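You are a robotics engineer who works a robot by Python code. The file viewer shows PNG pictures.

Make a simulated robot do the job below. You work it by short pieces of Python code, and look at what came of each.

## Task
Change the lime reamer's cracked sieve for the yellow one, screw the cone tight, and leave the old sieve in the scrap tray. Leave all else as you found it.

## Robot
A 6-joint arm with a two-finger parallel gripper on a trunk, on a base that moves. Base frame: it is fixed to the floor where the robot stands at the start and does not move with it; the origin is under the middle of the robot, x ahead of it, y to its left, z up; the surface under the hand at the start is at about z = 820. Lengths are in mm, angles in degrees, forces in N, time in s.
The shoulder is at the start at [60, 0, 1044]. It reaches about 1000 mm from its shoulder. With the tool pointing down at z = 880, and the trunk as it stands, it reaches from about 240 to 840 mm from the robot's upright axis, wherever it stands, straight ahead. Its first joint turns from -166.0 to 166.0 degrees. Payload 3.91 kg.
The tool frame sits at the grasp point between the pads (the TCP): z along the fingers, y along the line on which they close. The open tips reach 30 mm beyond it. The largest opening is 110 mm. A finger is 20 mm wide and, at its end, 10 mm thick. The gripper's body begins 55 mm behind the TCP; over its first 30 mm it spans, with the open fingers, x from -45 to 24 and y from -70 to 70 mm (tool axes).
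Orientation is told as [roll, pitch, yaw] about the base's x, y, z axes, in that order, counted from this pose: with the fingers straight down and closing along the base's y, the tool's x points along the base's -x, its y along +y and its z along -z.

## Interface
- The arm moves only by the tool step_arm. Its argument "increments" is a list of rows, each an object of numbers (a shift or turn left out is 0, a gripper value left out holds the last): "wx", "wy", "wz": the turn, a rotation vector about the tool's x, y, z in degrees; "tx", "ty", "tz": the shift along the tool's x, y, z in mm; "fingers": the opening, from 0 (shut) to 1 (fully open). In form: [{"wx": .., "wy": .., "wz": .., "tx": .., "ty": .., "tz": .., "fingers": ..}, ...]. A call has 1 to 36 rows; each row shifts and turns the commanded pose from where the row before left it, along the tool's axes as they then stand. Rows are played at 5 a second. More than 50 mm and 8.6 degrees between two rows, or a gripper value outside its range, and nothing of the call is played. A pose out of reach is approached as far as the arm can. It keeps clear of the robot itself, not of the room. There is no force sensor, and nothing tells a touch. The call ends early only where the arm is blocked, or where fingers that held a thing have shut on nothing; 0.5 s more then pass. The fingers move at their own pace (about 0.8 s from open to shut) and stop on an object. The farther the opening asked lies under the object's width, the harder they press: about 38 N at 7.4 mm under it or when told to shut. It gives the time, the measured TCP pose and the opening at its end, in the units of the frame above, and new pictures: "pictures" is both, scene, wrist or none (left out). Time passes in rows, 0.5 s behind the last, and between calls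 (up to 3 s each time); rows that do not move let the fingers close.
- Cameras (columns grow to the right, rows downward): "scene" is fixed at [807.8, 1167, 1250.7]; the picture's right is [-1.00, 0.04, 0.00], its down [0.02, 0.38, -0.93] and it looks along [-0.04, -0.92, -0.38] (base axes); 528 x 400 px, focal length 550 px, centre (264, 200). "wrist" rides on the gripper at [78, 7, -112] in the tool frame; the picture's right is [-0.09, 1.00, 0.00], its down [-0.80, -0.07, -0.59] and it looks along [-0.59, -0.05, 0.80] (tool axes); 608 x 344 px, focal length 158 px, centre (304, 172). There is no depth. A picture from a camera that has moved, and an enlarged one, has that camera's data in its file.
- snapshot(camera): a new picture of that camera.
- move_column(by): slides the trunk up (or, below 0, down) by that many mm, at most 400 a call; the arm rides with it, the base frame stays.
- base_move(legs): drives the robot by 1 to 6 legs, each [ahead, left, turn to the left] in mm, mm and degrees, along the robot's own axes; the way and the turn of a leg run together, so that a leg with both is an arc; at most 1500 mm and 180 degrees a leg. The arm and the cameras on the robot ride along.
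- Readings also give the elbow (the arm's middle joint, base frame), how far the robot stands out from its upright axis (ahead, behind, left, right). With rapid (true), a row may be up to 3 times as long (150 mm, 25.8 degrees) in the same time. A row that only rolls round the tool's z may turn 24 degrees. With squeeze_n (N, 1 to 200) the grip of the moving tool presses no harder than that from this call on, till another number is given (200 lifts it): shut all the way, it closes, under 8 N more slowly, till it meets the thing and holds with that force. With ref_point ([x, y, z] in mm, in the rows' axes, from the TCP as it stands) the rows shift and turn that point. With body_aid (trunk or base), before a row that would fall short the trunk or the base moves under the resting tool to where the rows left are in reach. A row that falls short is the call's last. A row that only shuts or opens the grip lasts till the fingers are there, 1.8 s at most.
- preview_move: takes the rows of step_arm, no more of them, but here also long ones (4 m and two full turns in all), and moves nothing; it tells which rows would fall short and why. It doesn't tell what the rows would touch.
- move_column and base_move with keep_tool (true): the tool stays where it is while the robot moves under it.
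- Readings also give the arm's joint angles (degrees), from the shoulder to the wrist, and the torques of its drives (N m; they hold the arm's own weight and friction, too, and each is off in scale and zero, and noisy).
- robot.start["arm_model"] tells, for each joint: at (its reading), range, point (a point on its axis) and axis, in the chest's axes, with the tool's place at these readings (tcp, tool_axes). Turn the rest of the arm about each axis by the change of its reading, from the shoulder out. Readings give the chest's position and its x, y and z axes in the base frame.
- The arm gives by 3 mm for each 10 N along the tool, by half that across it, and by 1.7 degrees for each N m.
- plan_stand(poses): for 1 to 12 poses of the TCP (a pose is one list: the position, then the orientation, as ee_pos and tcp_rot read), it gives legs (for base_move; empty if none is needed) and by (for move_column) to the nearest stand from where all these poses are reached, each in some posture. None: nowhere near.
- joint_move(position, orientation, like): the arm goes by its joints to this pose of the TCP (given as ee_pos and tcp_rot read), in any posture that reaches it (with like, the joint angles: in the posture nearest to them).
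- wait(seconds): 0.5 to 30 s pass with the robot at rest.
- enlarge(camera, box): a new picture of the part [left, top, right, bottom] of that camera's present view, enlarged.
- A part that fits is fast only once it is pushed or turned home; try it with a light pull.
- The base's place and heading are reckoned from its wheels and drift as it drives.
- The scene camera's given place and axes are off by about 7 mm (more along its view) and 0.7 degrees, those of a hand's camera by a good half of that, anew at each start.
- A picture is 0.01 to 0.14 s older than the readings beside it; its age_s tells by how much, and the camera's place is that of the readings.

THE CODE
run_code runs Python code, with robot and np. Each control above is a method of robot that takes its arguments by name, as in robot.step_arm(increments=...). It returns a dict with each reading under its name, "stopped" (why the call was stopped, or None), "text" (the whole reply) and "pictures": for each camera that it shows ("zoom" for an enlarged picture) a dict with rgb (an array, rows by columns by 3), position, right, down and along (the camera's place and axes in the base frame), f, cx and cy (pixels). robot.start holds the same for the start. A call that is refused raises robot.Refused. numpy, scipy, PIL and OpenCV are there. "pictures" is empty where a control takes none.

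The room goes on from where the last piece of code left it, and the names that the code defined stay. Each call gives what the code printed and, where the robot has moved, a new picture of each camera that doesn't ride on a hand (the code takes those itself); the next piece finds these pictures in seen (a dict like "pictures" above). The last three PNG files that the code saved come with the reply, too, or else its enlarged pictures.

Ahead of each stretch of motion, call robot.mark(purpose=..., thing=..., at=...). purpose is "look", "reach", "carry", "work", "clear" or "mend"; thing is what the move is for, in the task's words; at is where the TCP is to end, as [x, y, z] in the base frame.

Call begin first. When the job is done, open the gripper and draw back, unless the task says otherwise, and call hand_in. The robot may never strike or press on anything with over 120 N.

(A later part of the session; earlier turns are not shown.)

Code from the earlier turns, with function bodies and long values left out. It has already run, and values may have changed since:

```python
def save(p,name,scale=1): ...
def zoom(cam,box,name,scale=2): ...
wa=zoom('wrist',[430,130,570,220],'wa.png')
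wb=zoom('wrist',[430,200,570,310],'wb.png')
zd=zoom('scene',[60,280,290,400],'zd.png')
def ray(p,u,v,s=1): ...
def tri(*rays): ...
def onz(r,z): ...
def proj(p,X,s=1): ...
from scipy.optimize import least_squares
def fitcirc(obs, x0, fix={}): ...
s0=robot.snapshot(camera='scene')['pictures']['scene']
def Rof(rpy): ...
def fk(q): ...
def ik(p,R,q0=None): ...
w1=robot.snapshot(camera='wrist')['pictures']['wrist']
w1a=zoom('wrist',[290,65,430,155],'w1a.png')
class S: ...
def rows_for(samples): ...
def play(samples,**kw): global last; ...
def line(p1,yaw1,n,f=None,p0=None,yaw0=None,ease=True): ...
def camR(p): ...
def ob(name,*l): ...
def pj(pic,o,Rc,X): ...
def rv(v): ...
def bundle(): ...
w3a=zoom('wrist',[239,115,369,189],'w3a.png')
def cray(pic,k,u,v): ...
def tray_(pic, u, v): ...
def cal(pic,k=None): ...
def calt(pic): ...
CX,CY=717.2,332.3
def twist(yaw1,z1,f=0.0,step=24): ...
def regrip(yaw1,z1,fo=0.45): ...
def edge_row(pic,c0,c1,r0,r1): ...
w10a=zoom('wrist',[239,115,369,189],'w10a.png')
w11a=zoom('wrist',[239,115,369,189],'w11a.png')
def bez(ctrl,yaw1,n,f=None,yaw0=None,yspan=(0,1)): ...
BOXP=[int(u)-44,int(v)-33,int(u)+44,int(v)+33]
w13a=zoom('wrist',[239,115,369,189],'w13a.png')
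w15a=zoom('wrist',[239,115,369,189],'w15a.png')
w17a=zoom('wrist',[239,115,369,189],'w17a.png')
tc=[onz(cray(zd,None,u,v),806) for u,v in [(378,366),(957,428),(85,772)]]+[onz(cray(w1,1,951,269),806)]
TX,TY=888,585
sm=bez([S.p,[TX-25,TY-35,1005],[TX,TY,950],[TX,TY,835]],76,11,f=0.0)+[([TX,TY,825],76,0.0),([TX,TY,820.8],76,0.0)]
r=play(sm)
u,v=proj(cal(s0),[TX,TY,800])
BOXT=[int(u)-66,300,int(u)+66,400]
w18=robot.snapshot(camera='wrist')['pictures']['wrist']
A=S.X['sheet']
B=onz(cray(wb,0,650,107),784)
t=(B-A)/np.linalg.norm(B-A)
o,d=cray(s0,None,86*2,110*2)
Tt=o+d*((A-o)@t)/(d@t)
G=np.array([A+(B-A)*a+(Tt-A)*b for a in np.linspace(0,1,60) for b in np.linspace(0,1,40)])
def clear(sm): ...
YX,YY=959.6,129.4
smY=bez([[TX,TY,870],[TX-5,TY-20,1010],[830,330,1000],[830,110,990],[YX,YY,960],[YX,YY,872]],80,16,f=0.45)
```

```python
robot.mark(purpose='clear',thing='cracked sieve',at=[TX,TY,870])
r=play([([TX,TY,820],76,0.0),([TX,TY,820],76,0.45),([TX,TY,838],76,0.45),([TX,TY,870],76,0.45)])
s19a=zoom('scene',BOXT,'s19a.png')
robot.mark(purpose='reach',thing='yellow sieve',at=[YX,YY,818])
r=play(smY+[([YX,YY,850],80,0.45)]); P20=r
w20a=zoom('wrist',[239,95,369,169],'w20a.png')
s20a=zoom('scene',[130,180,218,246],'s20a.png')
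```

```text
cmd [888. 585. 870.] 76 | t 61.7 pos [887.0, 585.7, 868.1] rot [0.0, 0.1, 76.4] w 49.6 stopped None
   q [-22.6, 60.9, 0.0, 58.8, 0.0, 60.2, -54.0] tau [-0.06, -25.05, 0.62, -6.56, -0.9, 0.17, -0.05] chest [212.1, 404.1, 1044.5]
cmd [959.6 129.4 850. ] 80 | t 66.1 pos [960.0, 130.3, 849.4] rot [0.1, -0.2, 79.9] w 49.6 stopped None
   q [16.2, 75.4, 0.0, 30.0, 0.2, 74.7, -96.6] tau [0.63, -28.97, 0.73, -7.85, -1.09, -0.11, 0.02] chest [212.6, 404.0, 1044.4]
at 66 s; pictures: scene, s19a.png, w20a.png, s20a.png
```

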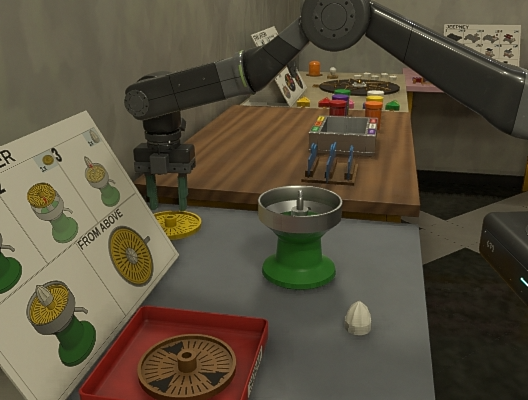

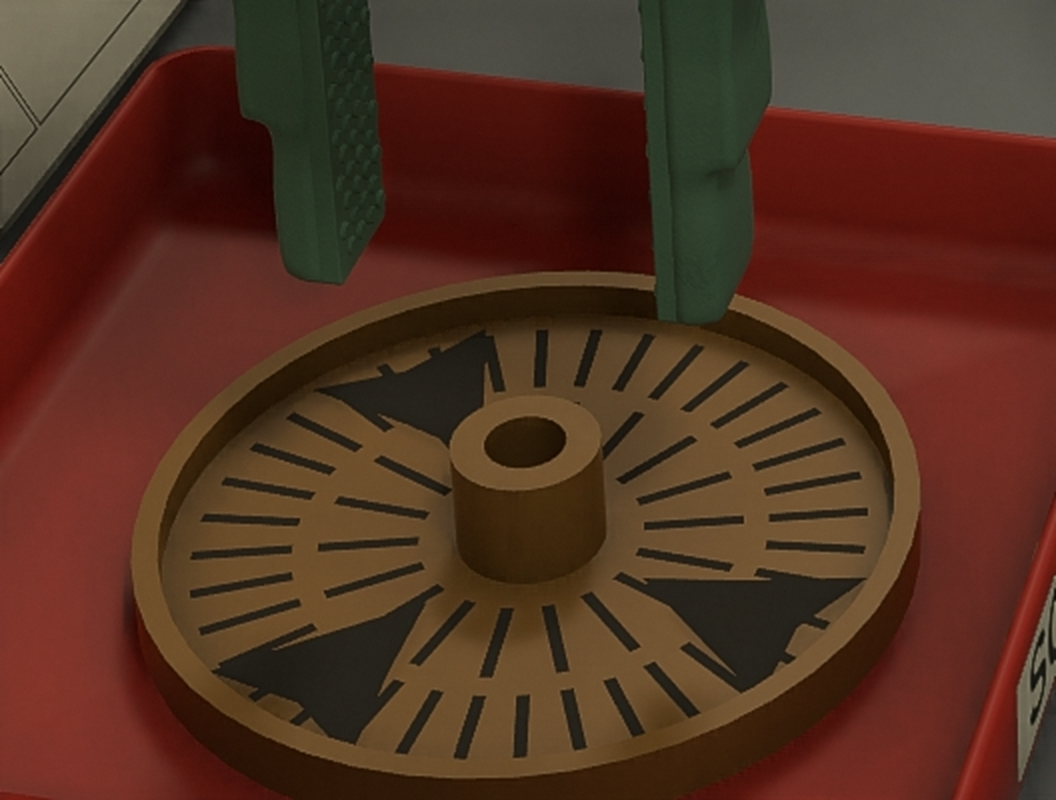

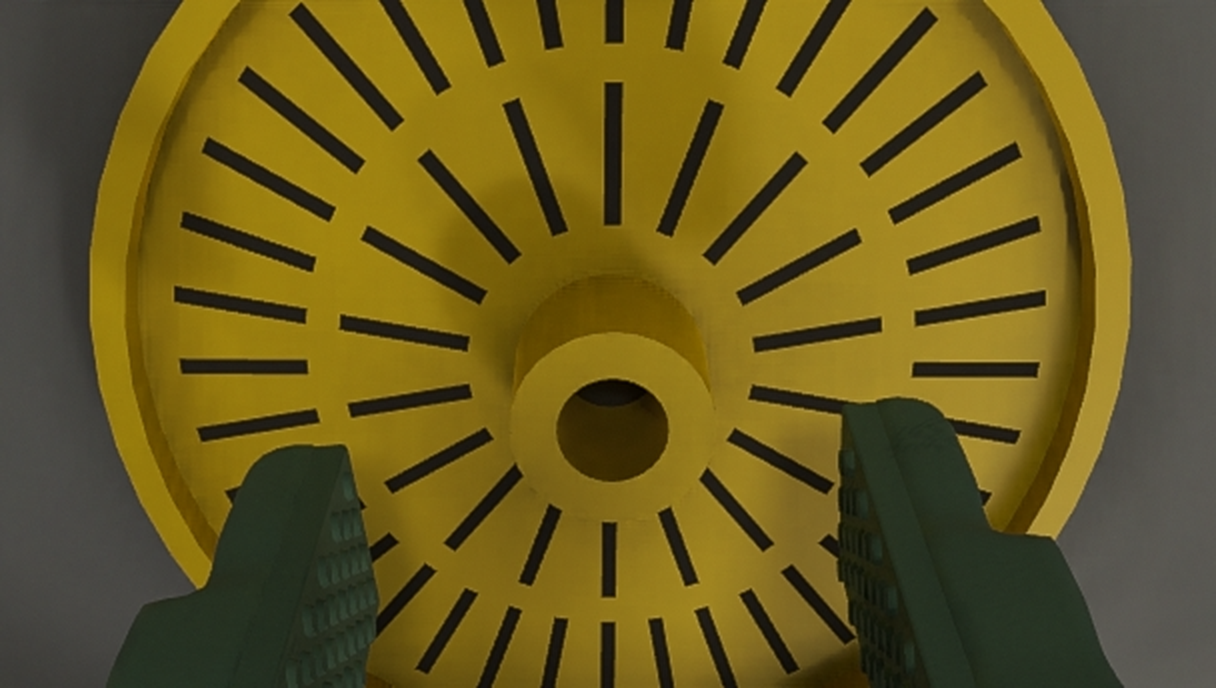

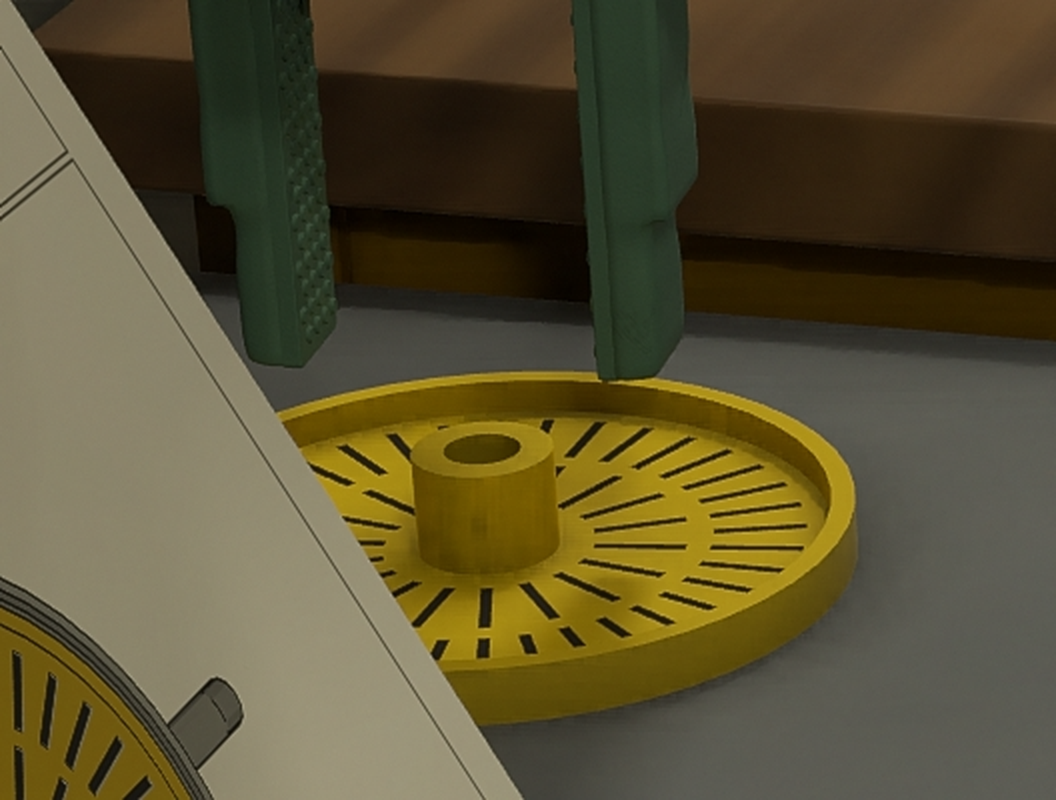

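```python
old_out=[(92,160),(87,243),(99,323),(126,398),(163,465),(211,524),(1079,54),(1105,139),(1113,223),(608,684),(682,678)]
new_out=[(296,10),(244,75),(206,146),(183,220),(175,295),(181,366),(200,434),(932,14),(981,79),(1018,151),(1039,224),(1045,298),(1038,370),(1018,437),(423,671),(793,671)]
fo=fitcirc([(calt(w17a),old_out,2)],[0,0,32,55],fix={2:31.9}); print('old',fo)
fn=fitcirc([(calt(w20a),new_out,2)],[0,0,64,55],fix={3:fo[0][3]}); print('new',fn)
ho=onz(tray_(w17a,600.5,399),31.9-17.3); hn=onz(tray_(w20a,612.5,430),fn[0][2]-17.3); print(ho,hn)
print('target',S.p+S.R@(hn-ho), S.p+S.R@(fn[0][:3]-fo[0][:3]))
```

```text
old (array([-0.27,  0.03, 31.9 , 53.94]), 0.7106110600155915)
new (array([-0.21,  1.35, 66.21, 53.94]), 0.6906387233019151)
[-0.23  0.02 14.6 ] [-0.37  1.43 48.91]
target [958.23 129.79 815.69] [958.29 129.57 815.69]
at 66 s; pictures: none, as the robot has not moved
```

```python
YX,YY=958.3,129.7
robot.mark(purpose='reach',thing='yellow sieve',at=[YX,YY,816.3])
r=play([([YX,YY,z],80,0.45) for z in (835,822,816.3)]+[([YX,YY,816.3],80,0.0)])
w21a=zoom('wrist',[239,115,369,189],'w21a.png')
s21a=zoom('scene',[130,180,218,246],'s21a.png')
smB=[([YX,YY,826],80,0.0)]+bez([[YX,YY,826],[YX,YY,960],[850,170,1005],[CX+10,CY-15,1005],[CX,CY,982]],80,13,f=0.0)
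clear(smB)
```

```text
cmd [958.3 129.7 816.3] 80 | t 67.9 pos [958.3, 131.5, 815.1] rot [0.2, -0.1, 80.0] w 23.0 stopped None
   q [16.1, 77.9, 0.0, 30.4, -0.1, 71.8, -96.4] tau [0.21, -29.15, 0.27, -7.69, -1.06, 0.08, 0.05] chest [212.6, 403.9, 1044.4]
[958.3 129.7 826. ] body 81 wrist 34 reamer r 315
[957.7  129.93 841.86] body 78 wrist 41 reamer r 314
[952.98 131.98 871.37] body 73 wrist 56 reamer r 309
[940.74 138.09 903.79] body 71 wrist 79 reamer r 296
[921.84 148.9  931.44] body 67 wrist 108 reamer r 275
[898.48 163.98 953.05] body 77 wrist 139 reamer r 247
[872.95 182.27 969.05] body 97 wrist 171 reamer r 216
[846.69 202.86 980.47] body 123 wrist 202 reamer r 183
[820.46 225.14 988.23] body 149 wrist 233 reamer r 149
[794.65 248.73 992.96] body 171 wrist 264 reamer r 114
[769.5 273.4 994.9] body 194 wrist 290 reamer r 79
[745.25 298.99 993.8 ] body 217 wrist 314 reamer r 44
[725.81 321.28 989.05] body 236 wrist 332 reamer r 14
[717.2 332.3 982. ] body 242 wrist 338 reamer r 0
at 68 s; pictures: scene, w21a.png, s21a.png
```

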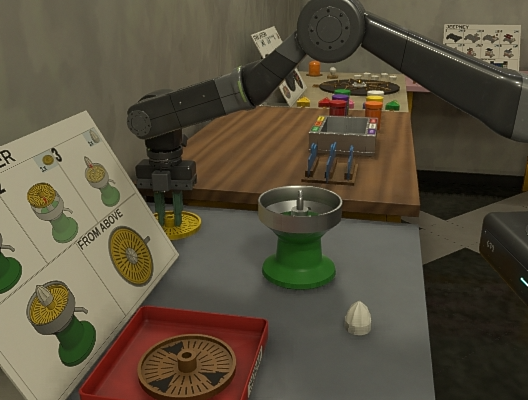

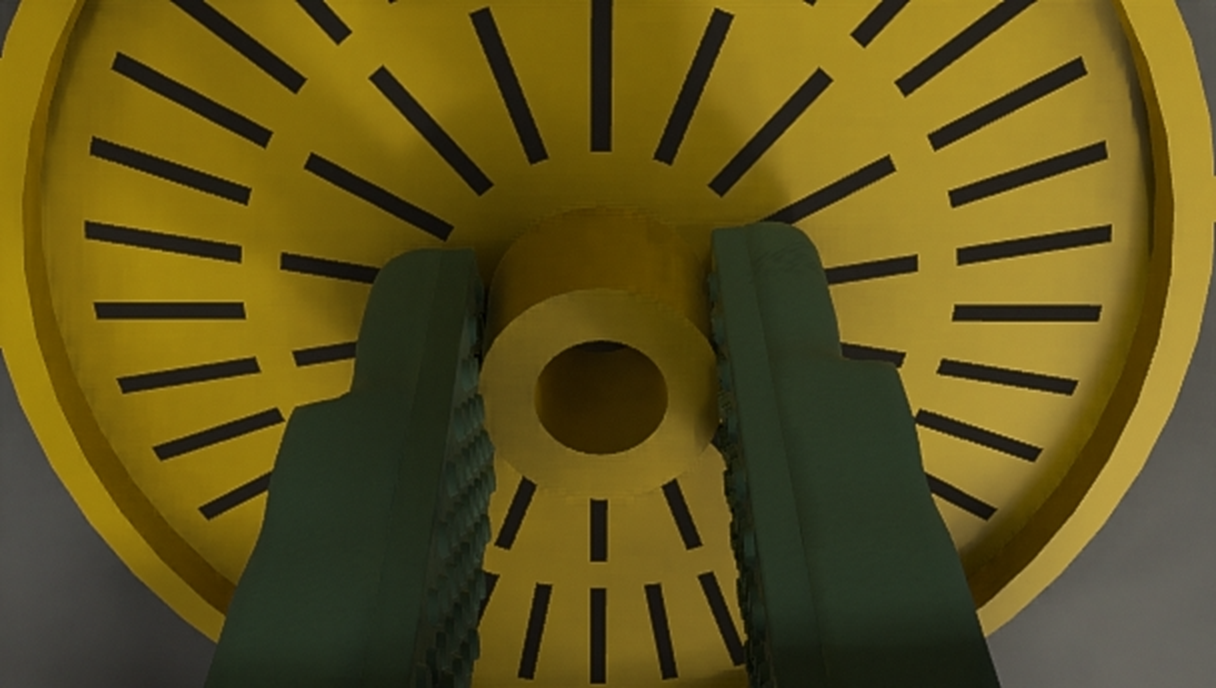

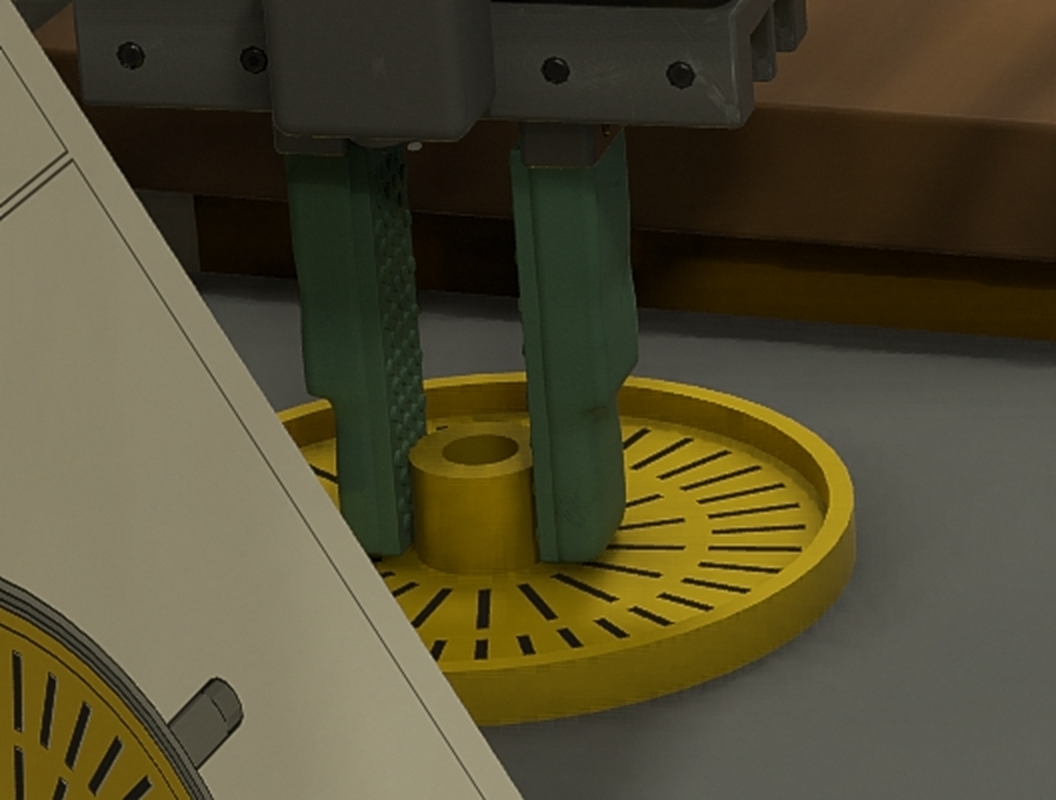

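```python
robot.mark(purpose='carry',thing='yellow sieve (onto the spindle)',at=[CX,CY,934.5])
smB=[([YX,YY,826],80,0.0)]+bez([[YX,YY,826],[YX,YY,960],[850,170,1008],[CX+10,CY-15,1008],[CX,CY,986]],80,13,f=0.0)
r=play(smB)
w22a=zoom('wrist',[239,115,369,189],'w22a.png')
s22a=zoom('scene',[256,155,344,221],'s22a.png')
```

```text
cmd [717.2 332.3 986. ] 80.0 | t 71.8 pos [718.1, 332.6, 986.3] rot [0.1, -0.1, 80.0] w 23.0 stopped None
   q [0.3, 31.2, 0.0, 93.5, 0.0, 55.4, -80.6] tau [0.17, -15.55, 0.59, -6.42, -0.86, -0.03, -0.03] chest [211.0, 402.3, 1043.8]
at 72 s; pictures: scene, w22a.png, s22a.png
```

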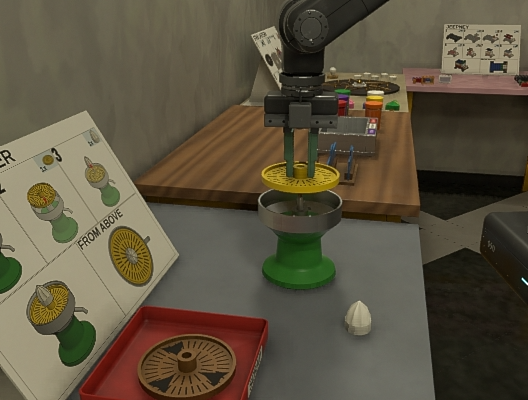

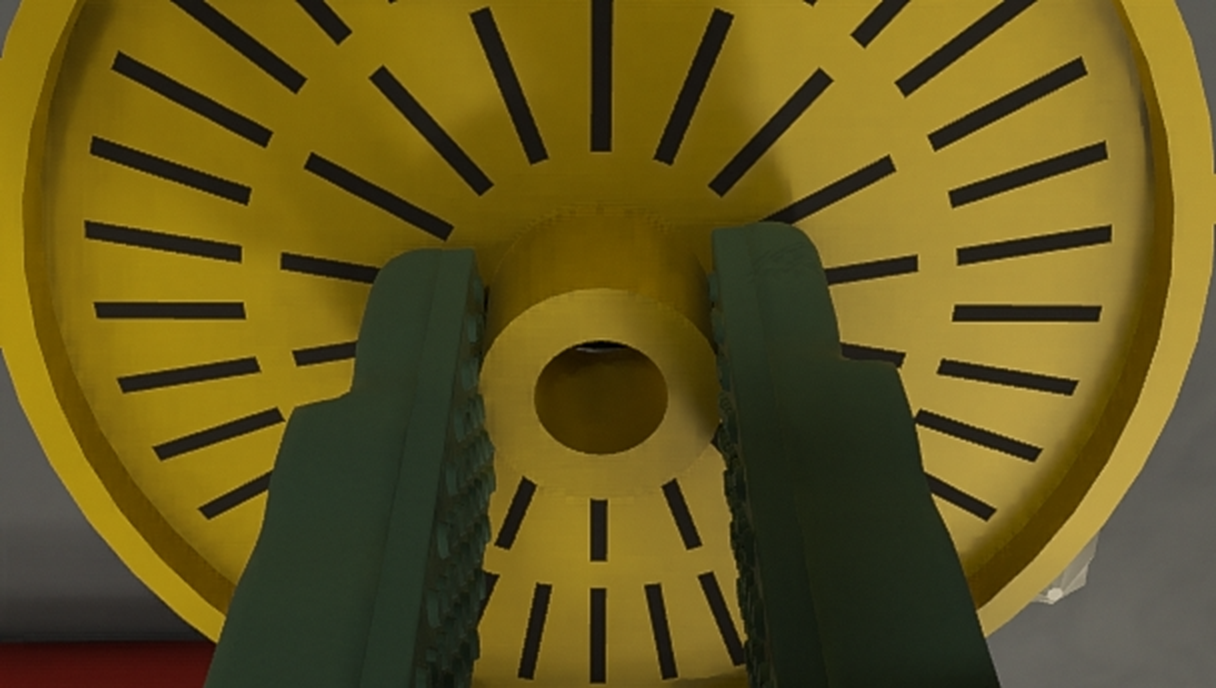

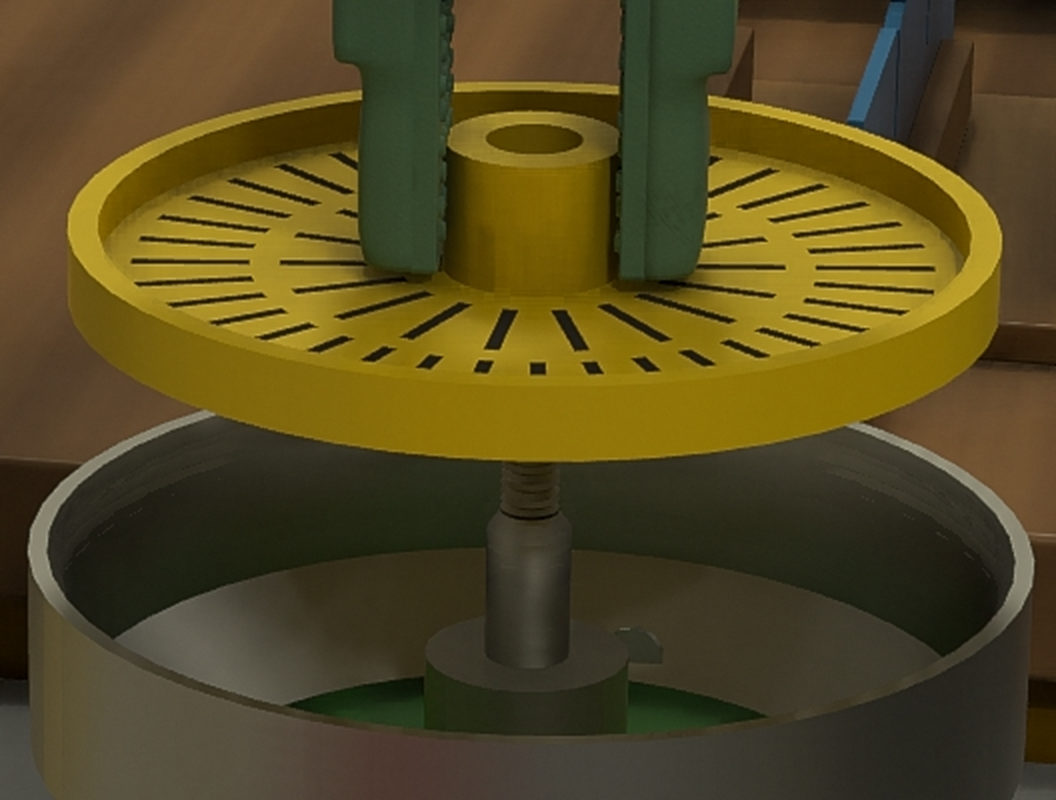

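```python
r=play([([CX,CY+0.2,z],80,0.0) for z in (976,967,960,954,948,942,937,934,932.8)])
w23a=zoom('wrist',[239,115,369,189],'w23a.png')
s23a=zoom('scene',[256,155,344,221],'s23a.png')
```

```text
cmd [717.2 332.5 932.8] 80 | t 73.8 pos [717.9, 332.6, 933.4] rot [0.2, -0.1, 80.0] w 23.0 stopped None
   q [0.2, 36.6, 0.0, 95.9, 0.0, 47.6, -80.5] tau [0.29, -14.2, 0.56, -4.22, -0.6, -0.05, -0.01] chest [210.8, 402.4, 1043.9]
at 74 s; pictures: scene, w23a.png, s23a.png
```

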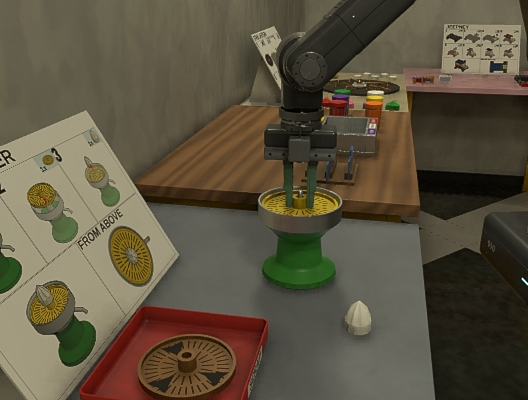

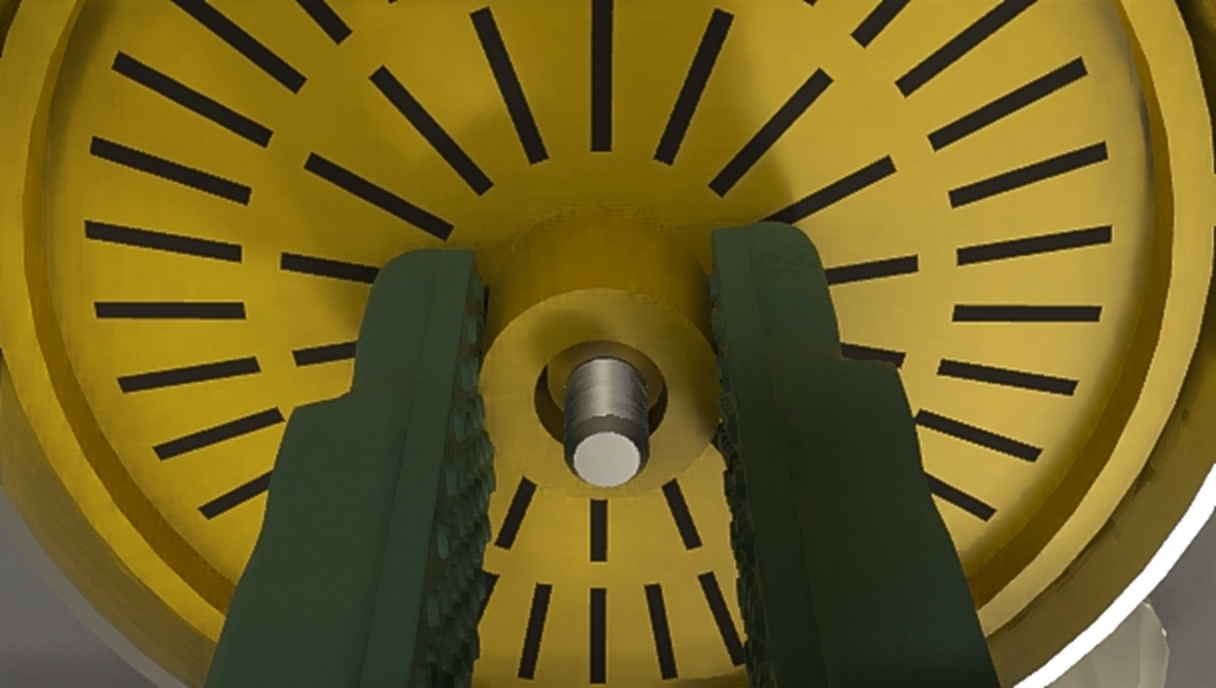

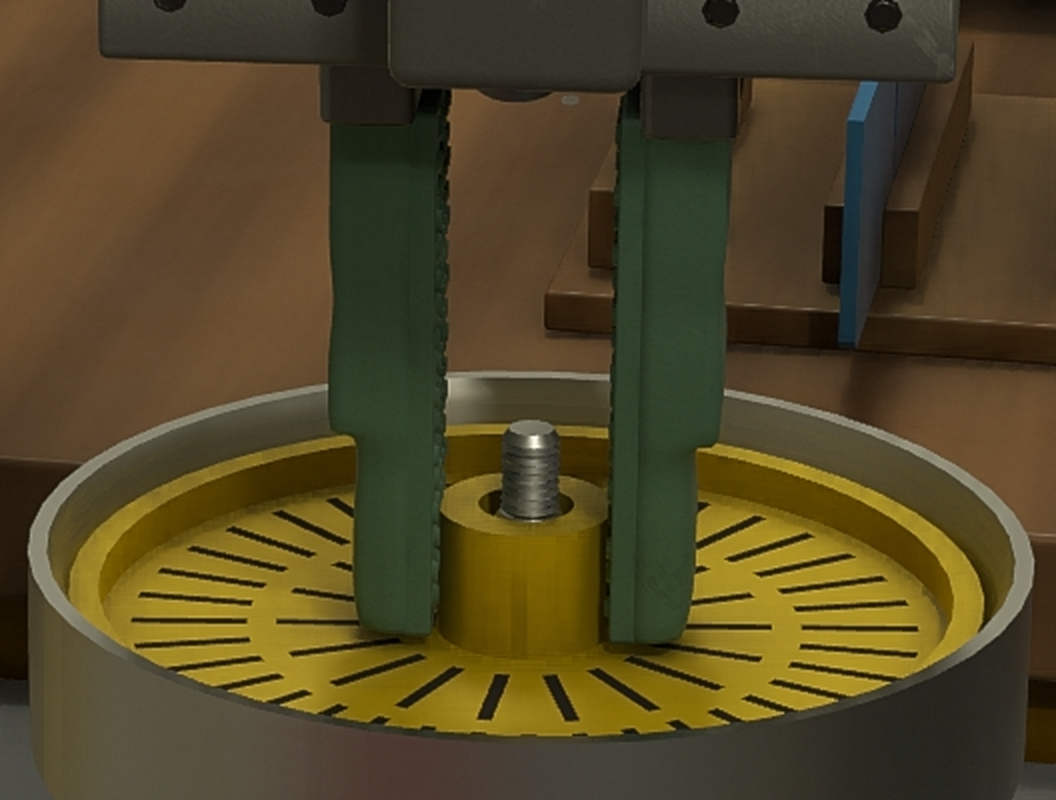

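```python
robot.mark(purpose='clear',thing='yellow sieve',at=[CX,CY,975])
r=play([(S.p.copy(),80,0.45),([CX,CY,950],80,0.45),([CX,CY,975],80,0.45)])
s24a=zoom('scene',[256,155,344,221],'s24a.png')
robot.mark(purpose='reach',thing='cone',at=[650,500,812.6])
sm=bez([S.p,[CX-10,CY+30,1040],[650,500,990],[650,500,865]],168,11,f=0.45)+[([650,500,z],168,0.45) for z in (843,823,812.6)]
r=play(sm)
w25a=zoom('wrist',[239,115,369,189],'w25a.png')
s25a=zoom('scene',BOXP,'s25a.png')
```

```text
cmd [717.2 332.3 975. ] 80 | t 75.3 pos [716.8, 332.3, 975.5] rot [0.2, -0.1, 80.0] w 49.9 stopped None
   q [0.3, 32.3, 0.0, 94.2, 0.0, 53.7, -80.6] tau [0.19, -16.39, 0.29, -6.83, -0.76, 0.03, -0.01] chest [211.0, 402.3, 1043.7]
cmd [650.  500.  812.6] 168 | t 78.6 pos [651.2, 502.5, 811.4] rot [0.2, 0.1, 167.8] w 49.9 stopped None
   q [-24.4, 48.5, 0.0, 108.0, -0.4, 23.5, -143.3] tau [-0.5, -17.98, 0.58, -1.75, -0.41, -0.02, 0.08] chest [211.0, 405.0, 1043.2]
at 79 s; pictures: scene, s24a.png, w25a.png, s25a.png
```

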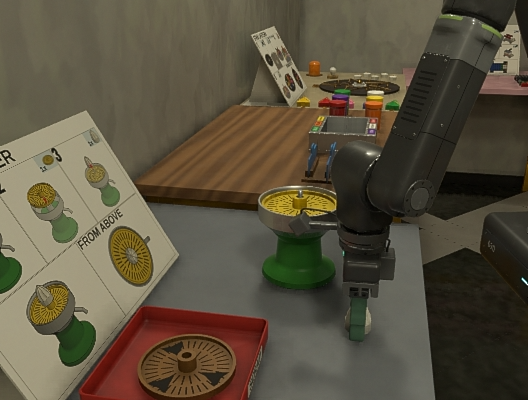

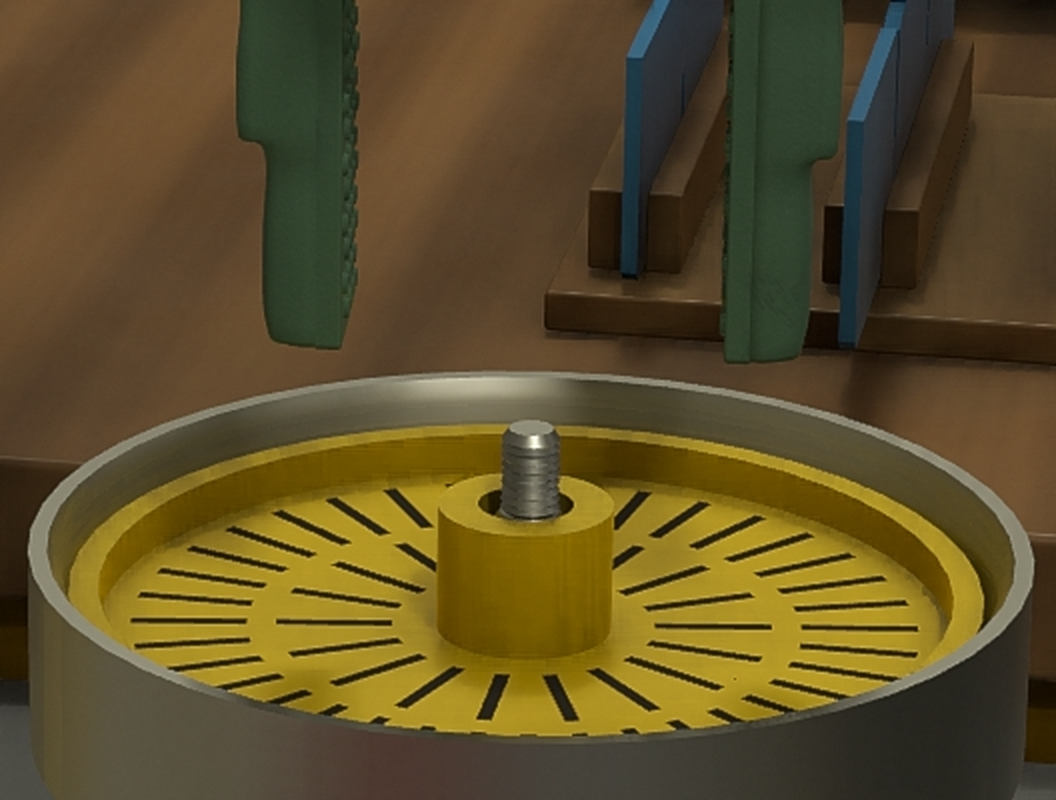

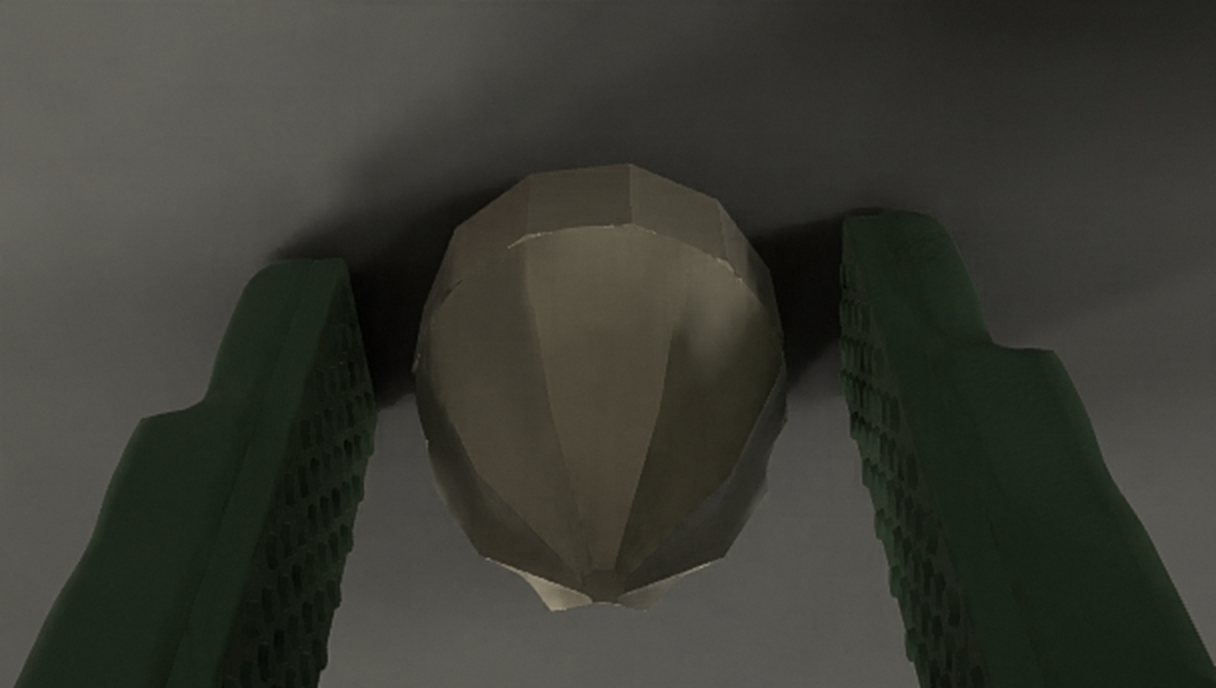

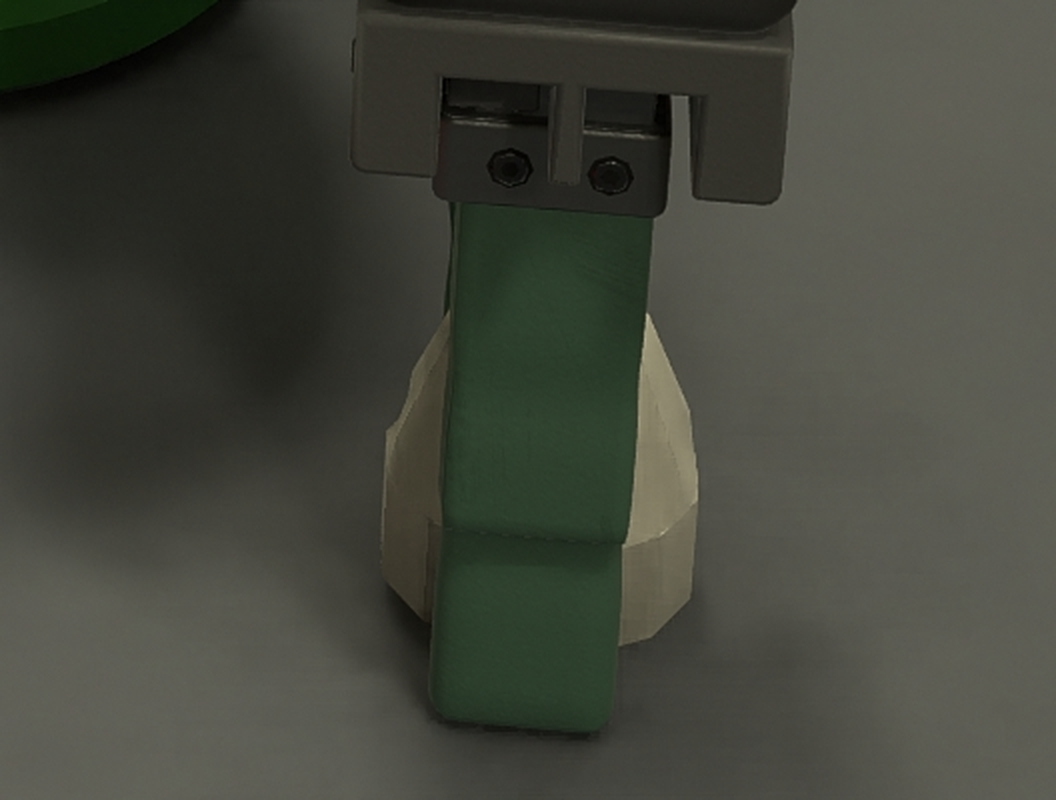

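```python
def conepose(pic,tip,v):
    def f(x):
        P=[x[:3]+[0,0,-44.6]]+[x[:3]+18.7*np.array([np.cos(np.radians(a+x[3])),np.sin(np.radians(a+x[3])),0]) for a in (-45,-15,15,45)]
        return (proj(calt(pic),np.array(P),2)-np.array([tip]+v)).ravel()
    s=least_squares(f,np.array([0,0,32.,0])); return s.x, np.abs(s.fun).max()
c3=conepose(w3a,(599,577),[(458,208),(538,157),(637,153),(724,195)])
c11=conepose(w13a,(600,567),[(455,211),(531,155),(629,146),(719,183)])
c25=conepose(w25a,(602,587),[(455,230),(531,174),(630,164),(718,199)])
print(c3,c11,c25,sep='\n')
g=S.p+S.R@(c25[0][:3]-c11[0][:3]); print(g)
r=play([(g,168,0.45),(g,168,0.0)])
w26a=zoom('wrist',[239,115,369,189],'w26a.png')
robot.mark(purpose='carry',thing='cone (onto the spindle)',at=[CX,CY,956])
sm=[(g+[0,0,10],168,0.0)]+bez([g+[0,0,10],[g[0],g[1],960],[660,475,1015],[CX-5,CY+12,1005],[CX,CY,972]],168,11,f=0.0)+[([CX,CY,967],168,0.0)]
for s in sm: print(s[0], round(np.hypot(s[0][0]-CX,s[0][1]-CY)))
r=play(sm)
w27a=zoom('wrist',[239,115,369,189],'w27a.png')
s27a=zoom('scene',[256,155,344,221],'s27a.png')
```

```text
(array([ 0.23, -0.16, 30.52,  1.71]), np.float64(2.5624342394613677))
(array([ 0.24,  0.03, 31.77, -1.36]), np.float64(3.4399945593881966))
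(array([-1.4 ,  0.05, 31.14, -1.98]), np.float64(3.3170713949380115))
[648.4  500.32 813.24]
cmd [648.4  500.32 813.24] 168 | t 79.9 pos [649.0, 501.5, 813.4] rot [0.2, 0.0, 168.2] w 35.8 stopped None
   q [-24.6, 48.2, 0.0, 108.3, -0.5, 23.6, -143.5] tau [0.19, -16.71, 0.37, -1.62, -0.4, 0.17, 0.01] chest [210.8, 405.0, 1043.2]
[648.4  500.32 823.24] 182
[648.45 500.2  837.75] 181
[648.93 499.12 865.13] 180
[650.48 495.55 897.12] 176
[653.76 487.83 928.21] 168
[659.71 473.6  956.4 ] 153
[668.75 451.69 978.01] 129
[679.93 424.33 990.59] 99
[691.93 394.79 994.86] 67
[703.94 365.08 991.9 ] 35
[713.51 341.38 982.39] 10
[717.2 332.3 972. ] 0
[717.2, 332.3, 967] 0
cmd [717.2 332.3 967. ] 168 | t 82.9 pos [718.9, 333.1, 965.6] rot [0.1, -0.1, 168.1] w 35.8 stopped None
   q [0.3, 33.3, 0.0, 94.3, -0.1, 52.4, -168.6] tau [0.76, -15.69, 0.24, -5.37, -0.9, -0.17, -0.02] chest [210.6, 403.2, 1044.4]
at 83 s; pictures: scene, w26a.png, w27a.png, s27a.png
```

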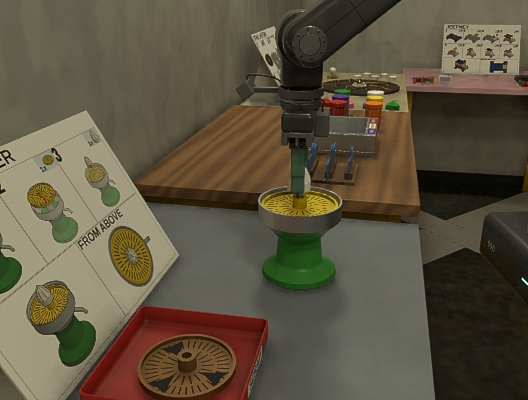

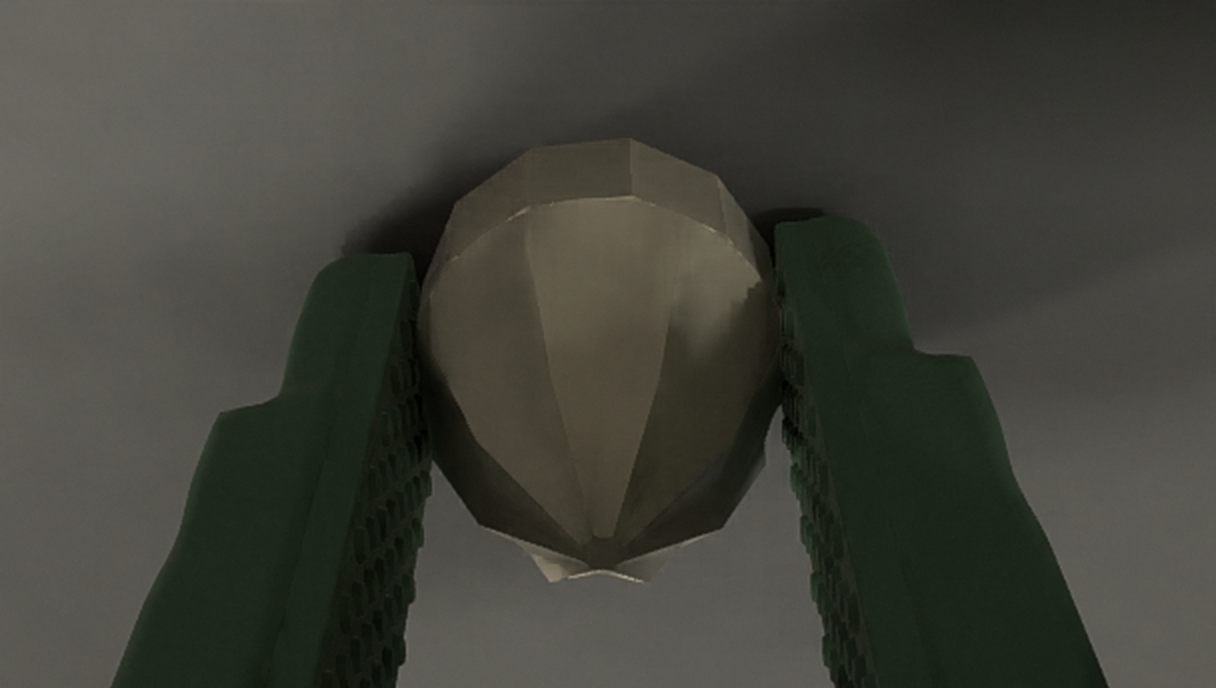

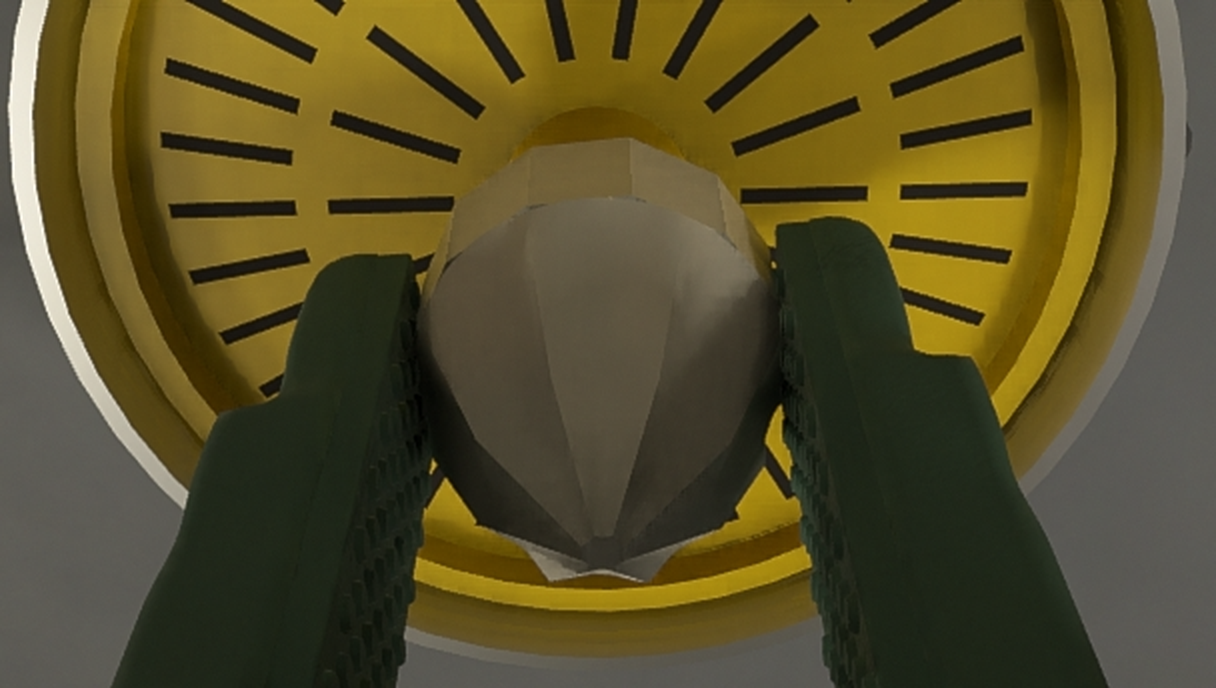

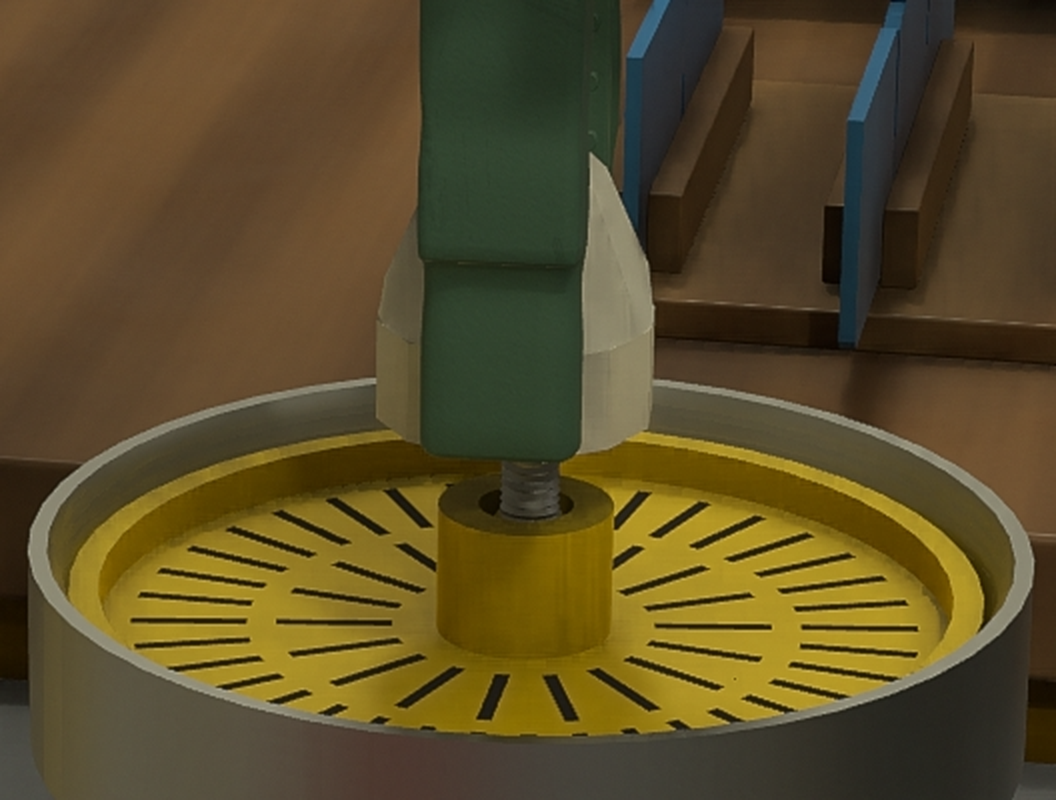

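```python
c27=conepose(w27a,(602,552),[(455,202),(531,147),(630,138),(718,175)]); print(c27)
from scipy.ndimage import map_coordinates, label, center_of_mass
def slotfit(pic,guess):
    # centroids of whole slots -> centre of the sieve in the tool frame
    g=pic['rgb'].astype(float); m=(g[...,0]<62)&(np.abs(g[...,0]-g[...,1])<9)&(g[...,0]>=g[...,1]-1)
    L,n=label(m); pts=[]
    for i in range(1,n+1):
        yy,xx=np.nonzero(L==i)
        if not 200<len(yy)<800 or yy.min()==0: continue
        P=np.array([onz(tray_(pic,2*(x+.5),2*(y+.5)),guess[2]) for x,y in zip(xx,yy)]); rr=np.hypot(P[:,0]-guess[0],P[:,1]-guess[1])
        if np.ptp(rr)>13.3 and rr.mean()>40: pts.append((2*(xx.mean()+.5),2*(yy.mean()+.5)))
    return pts
o27=[(167,66),(162,140),(171,211),(191,277),(223,339),(1023,43),(1031,117),(1027,189),(1010,257),(982,320)]
i27=[(567,60),(621,59),(671,77),(711,108),(518,80),(481,113),(459,157),(735,150),(741,196)]
o10=[(155,248),(181,316),(217,377),(1044,47),(1056,125),(1054,201),(1037,272),(1008,338)]
i10=[(591,76),(537,87),(491,118),(462,160),(449,208),(648,83),(697,106),(731,145),(749,191)]
def two(pic,o,i):
    def f(x):
        return np.r_[[np.hypot(*(onz(tray_(pic,*p),x[2])[:2]-x[:2]))-53.94 for p in o],[np.hypot(*(onz(tray_(pic,*p),x[2])[:2]-x[:2]))-RI for p in i]]
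    s=least_squares(f,np.array([0,0,55.])); return s.x,np.abs(s.fun).max()
RI=np.mean([np.hypot(*(onz(tray_(w20a,*p),fn[0][2])[:2]-fn[0][:2])) for p in [(613,225),(609,523),(468,344),(754,345),(484,298),(741,299),(490,435),(732,436)]]); print(RI)
print('now sieve',two(w27a,o27,i27)); print('then sieve',two(w10a,o10,i10))
print('then cone',conepose(w10a,(600,567),[(455,211),(531,155),(629,146),(719,183)]))
print('sieve vs stud: old',onz(tray_(w15a,604,397),14.6)-onz(tray_(w15a,605.5,460),4),' new',onz(tray_(w23a,601.5,397),14.6)-onz(tray_(w23a,607,459),4))
print('rim now',fitcirc([(calt(w27a),[(8,110),(25,240),(70,360),(130,455),(1186,100),(1170,230),(1120,360),(1040,480)],2)],[0,0,52,68.8],fix={2:52}))
print('rim then',fitcirc([(calt(w11a),[(1213,130),(1190,270),(1130,410),(1045,520),(0,250),(60,400),(140,510)],2)],[0,0,44.5,68.8],fix={2:44.5}))
```

```text
(array([ 0.39,  0.1 , 33.52, -1.47]), np.float64(4.010184797943907))
18.658594346129302
now sieve (array([-2.43, -0.53, 64.81]), np.float64(0.5468477601444022))
then sieve (array([-1.22,  0.05, 55.2 ]), np.float64(0.4790054855102639))
then cone (array([ 0.24,  0.03, 31.77, -1.36]), np.float64(3.4399945593881966))
sieve vs stud: old [ 0.28 -0.09 10.6 ]  new [ 0.2  -0.48 10.6 ]
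rim now (array([-1.57, -0.46, 52.  , 68.01]), 1.755079635460081)
rim then (array([-0.71, -0.15, 44.5 , 68.13]), 1.292693879296425)
at 83 s; pictures: none, as the robot has not moved
```

```python
r=play([([715.0,333.1,964.8],168,0.0)])
w28a=zoom('wrist',[239,115,369,189],'w28a.png')
s28a=zoom('scene',[256,155,344,221],'s28a.png')
```

```text
cmd [715.  333.1 964.8] 168 | t 83.3 pos [716.4, 334.6, 963.4] rot [0.1, 0.0, 168.1] w 35.8 stopped None
   q [0.1, 33.1, 0.0, 95.0, -0.1, 51.9, -168.5] tau [0.26, -16.64, 0.45, -6.25, -0.87, 0.03, 0.08] chest [210.5, 403.2, 1044.4]
at 83 s; pictures: scene, w28a.png, s28a.png
```

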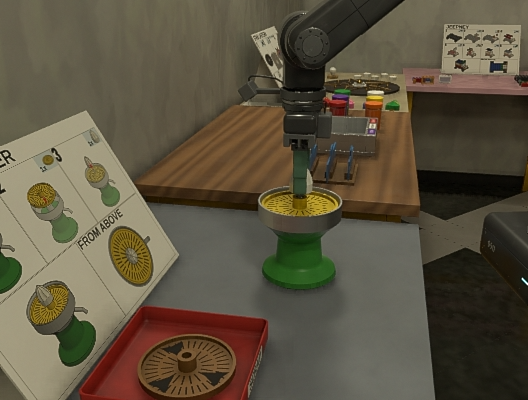

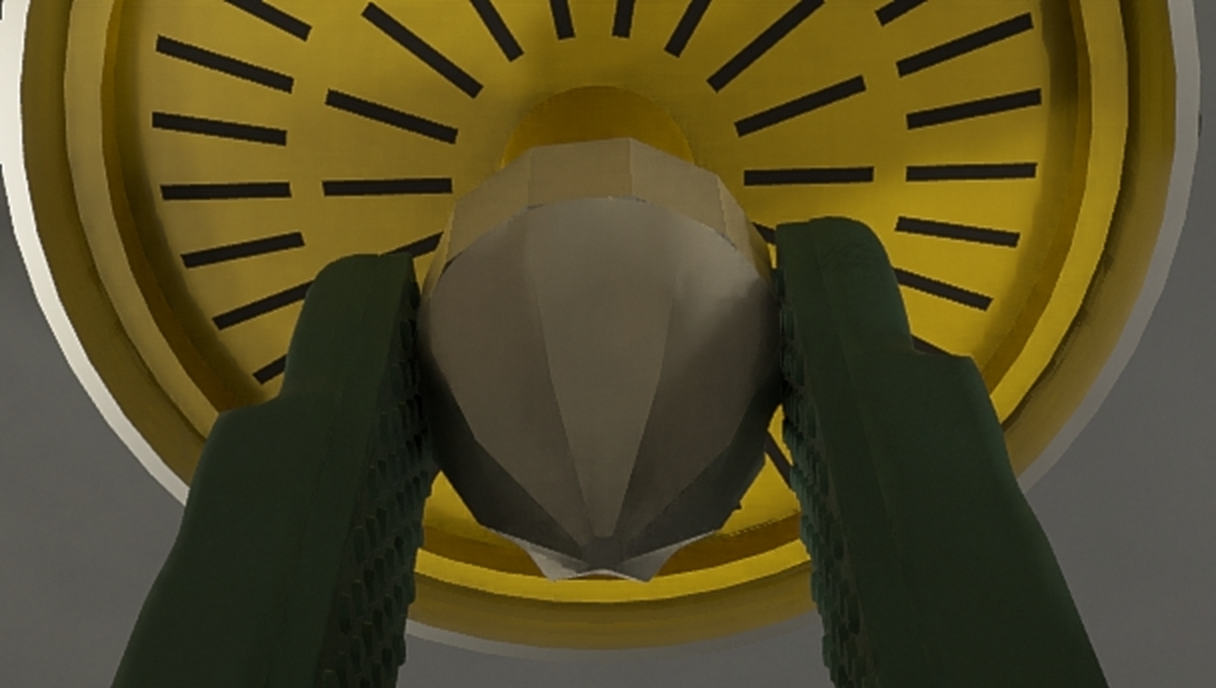

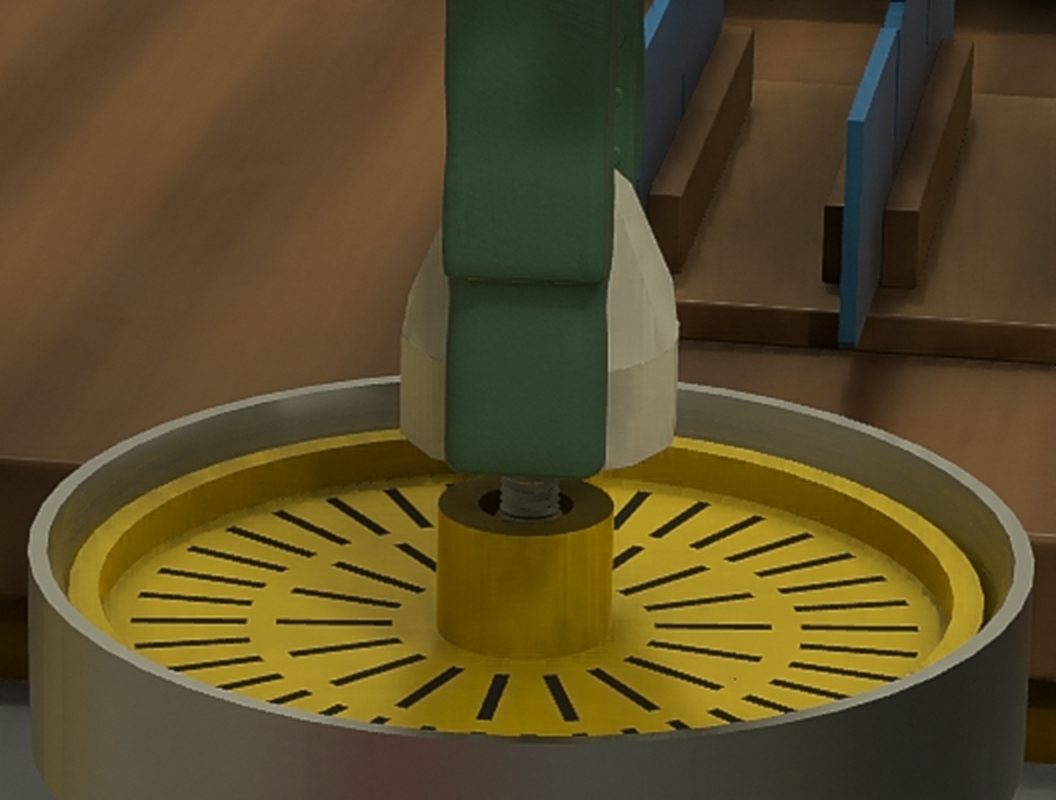

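```python
r=play([([715.7,333.0,z],168,0.0) for z in (964.2,962.5,960.5,958.5,956.6)])
w29a=zoom('wrist',[239,115,369,189],'w29a.png')
s29a=zoom('scene',[256,155,344,221],'s29a.png')
print((273.76-edge_row(s29a,302,306,225,290))/3.4)
```

```text
cmd [715.7 333.  956.6] 168 | t 84.5 pos [716.7, 332.9, 958.2] rot [0.1, -0.1, 168.1] w 35.8 stopped None
   q [0.2, 33.9, 0.0, 95.1, -0.2, 51.0, -168.5] tau [0.87, -13.22, 0.78, -4.68, -0.48, 0.03, -0.05] chest [210.4, 403.1, 1044.5]
5.036896619112751
at 85 s; pictures: scene, w29a.png, s29a.png
```

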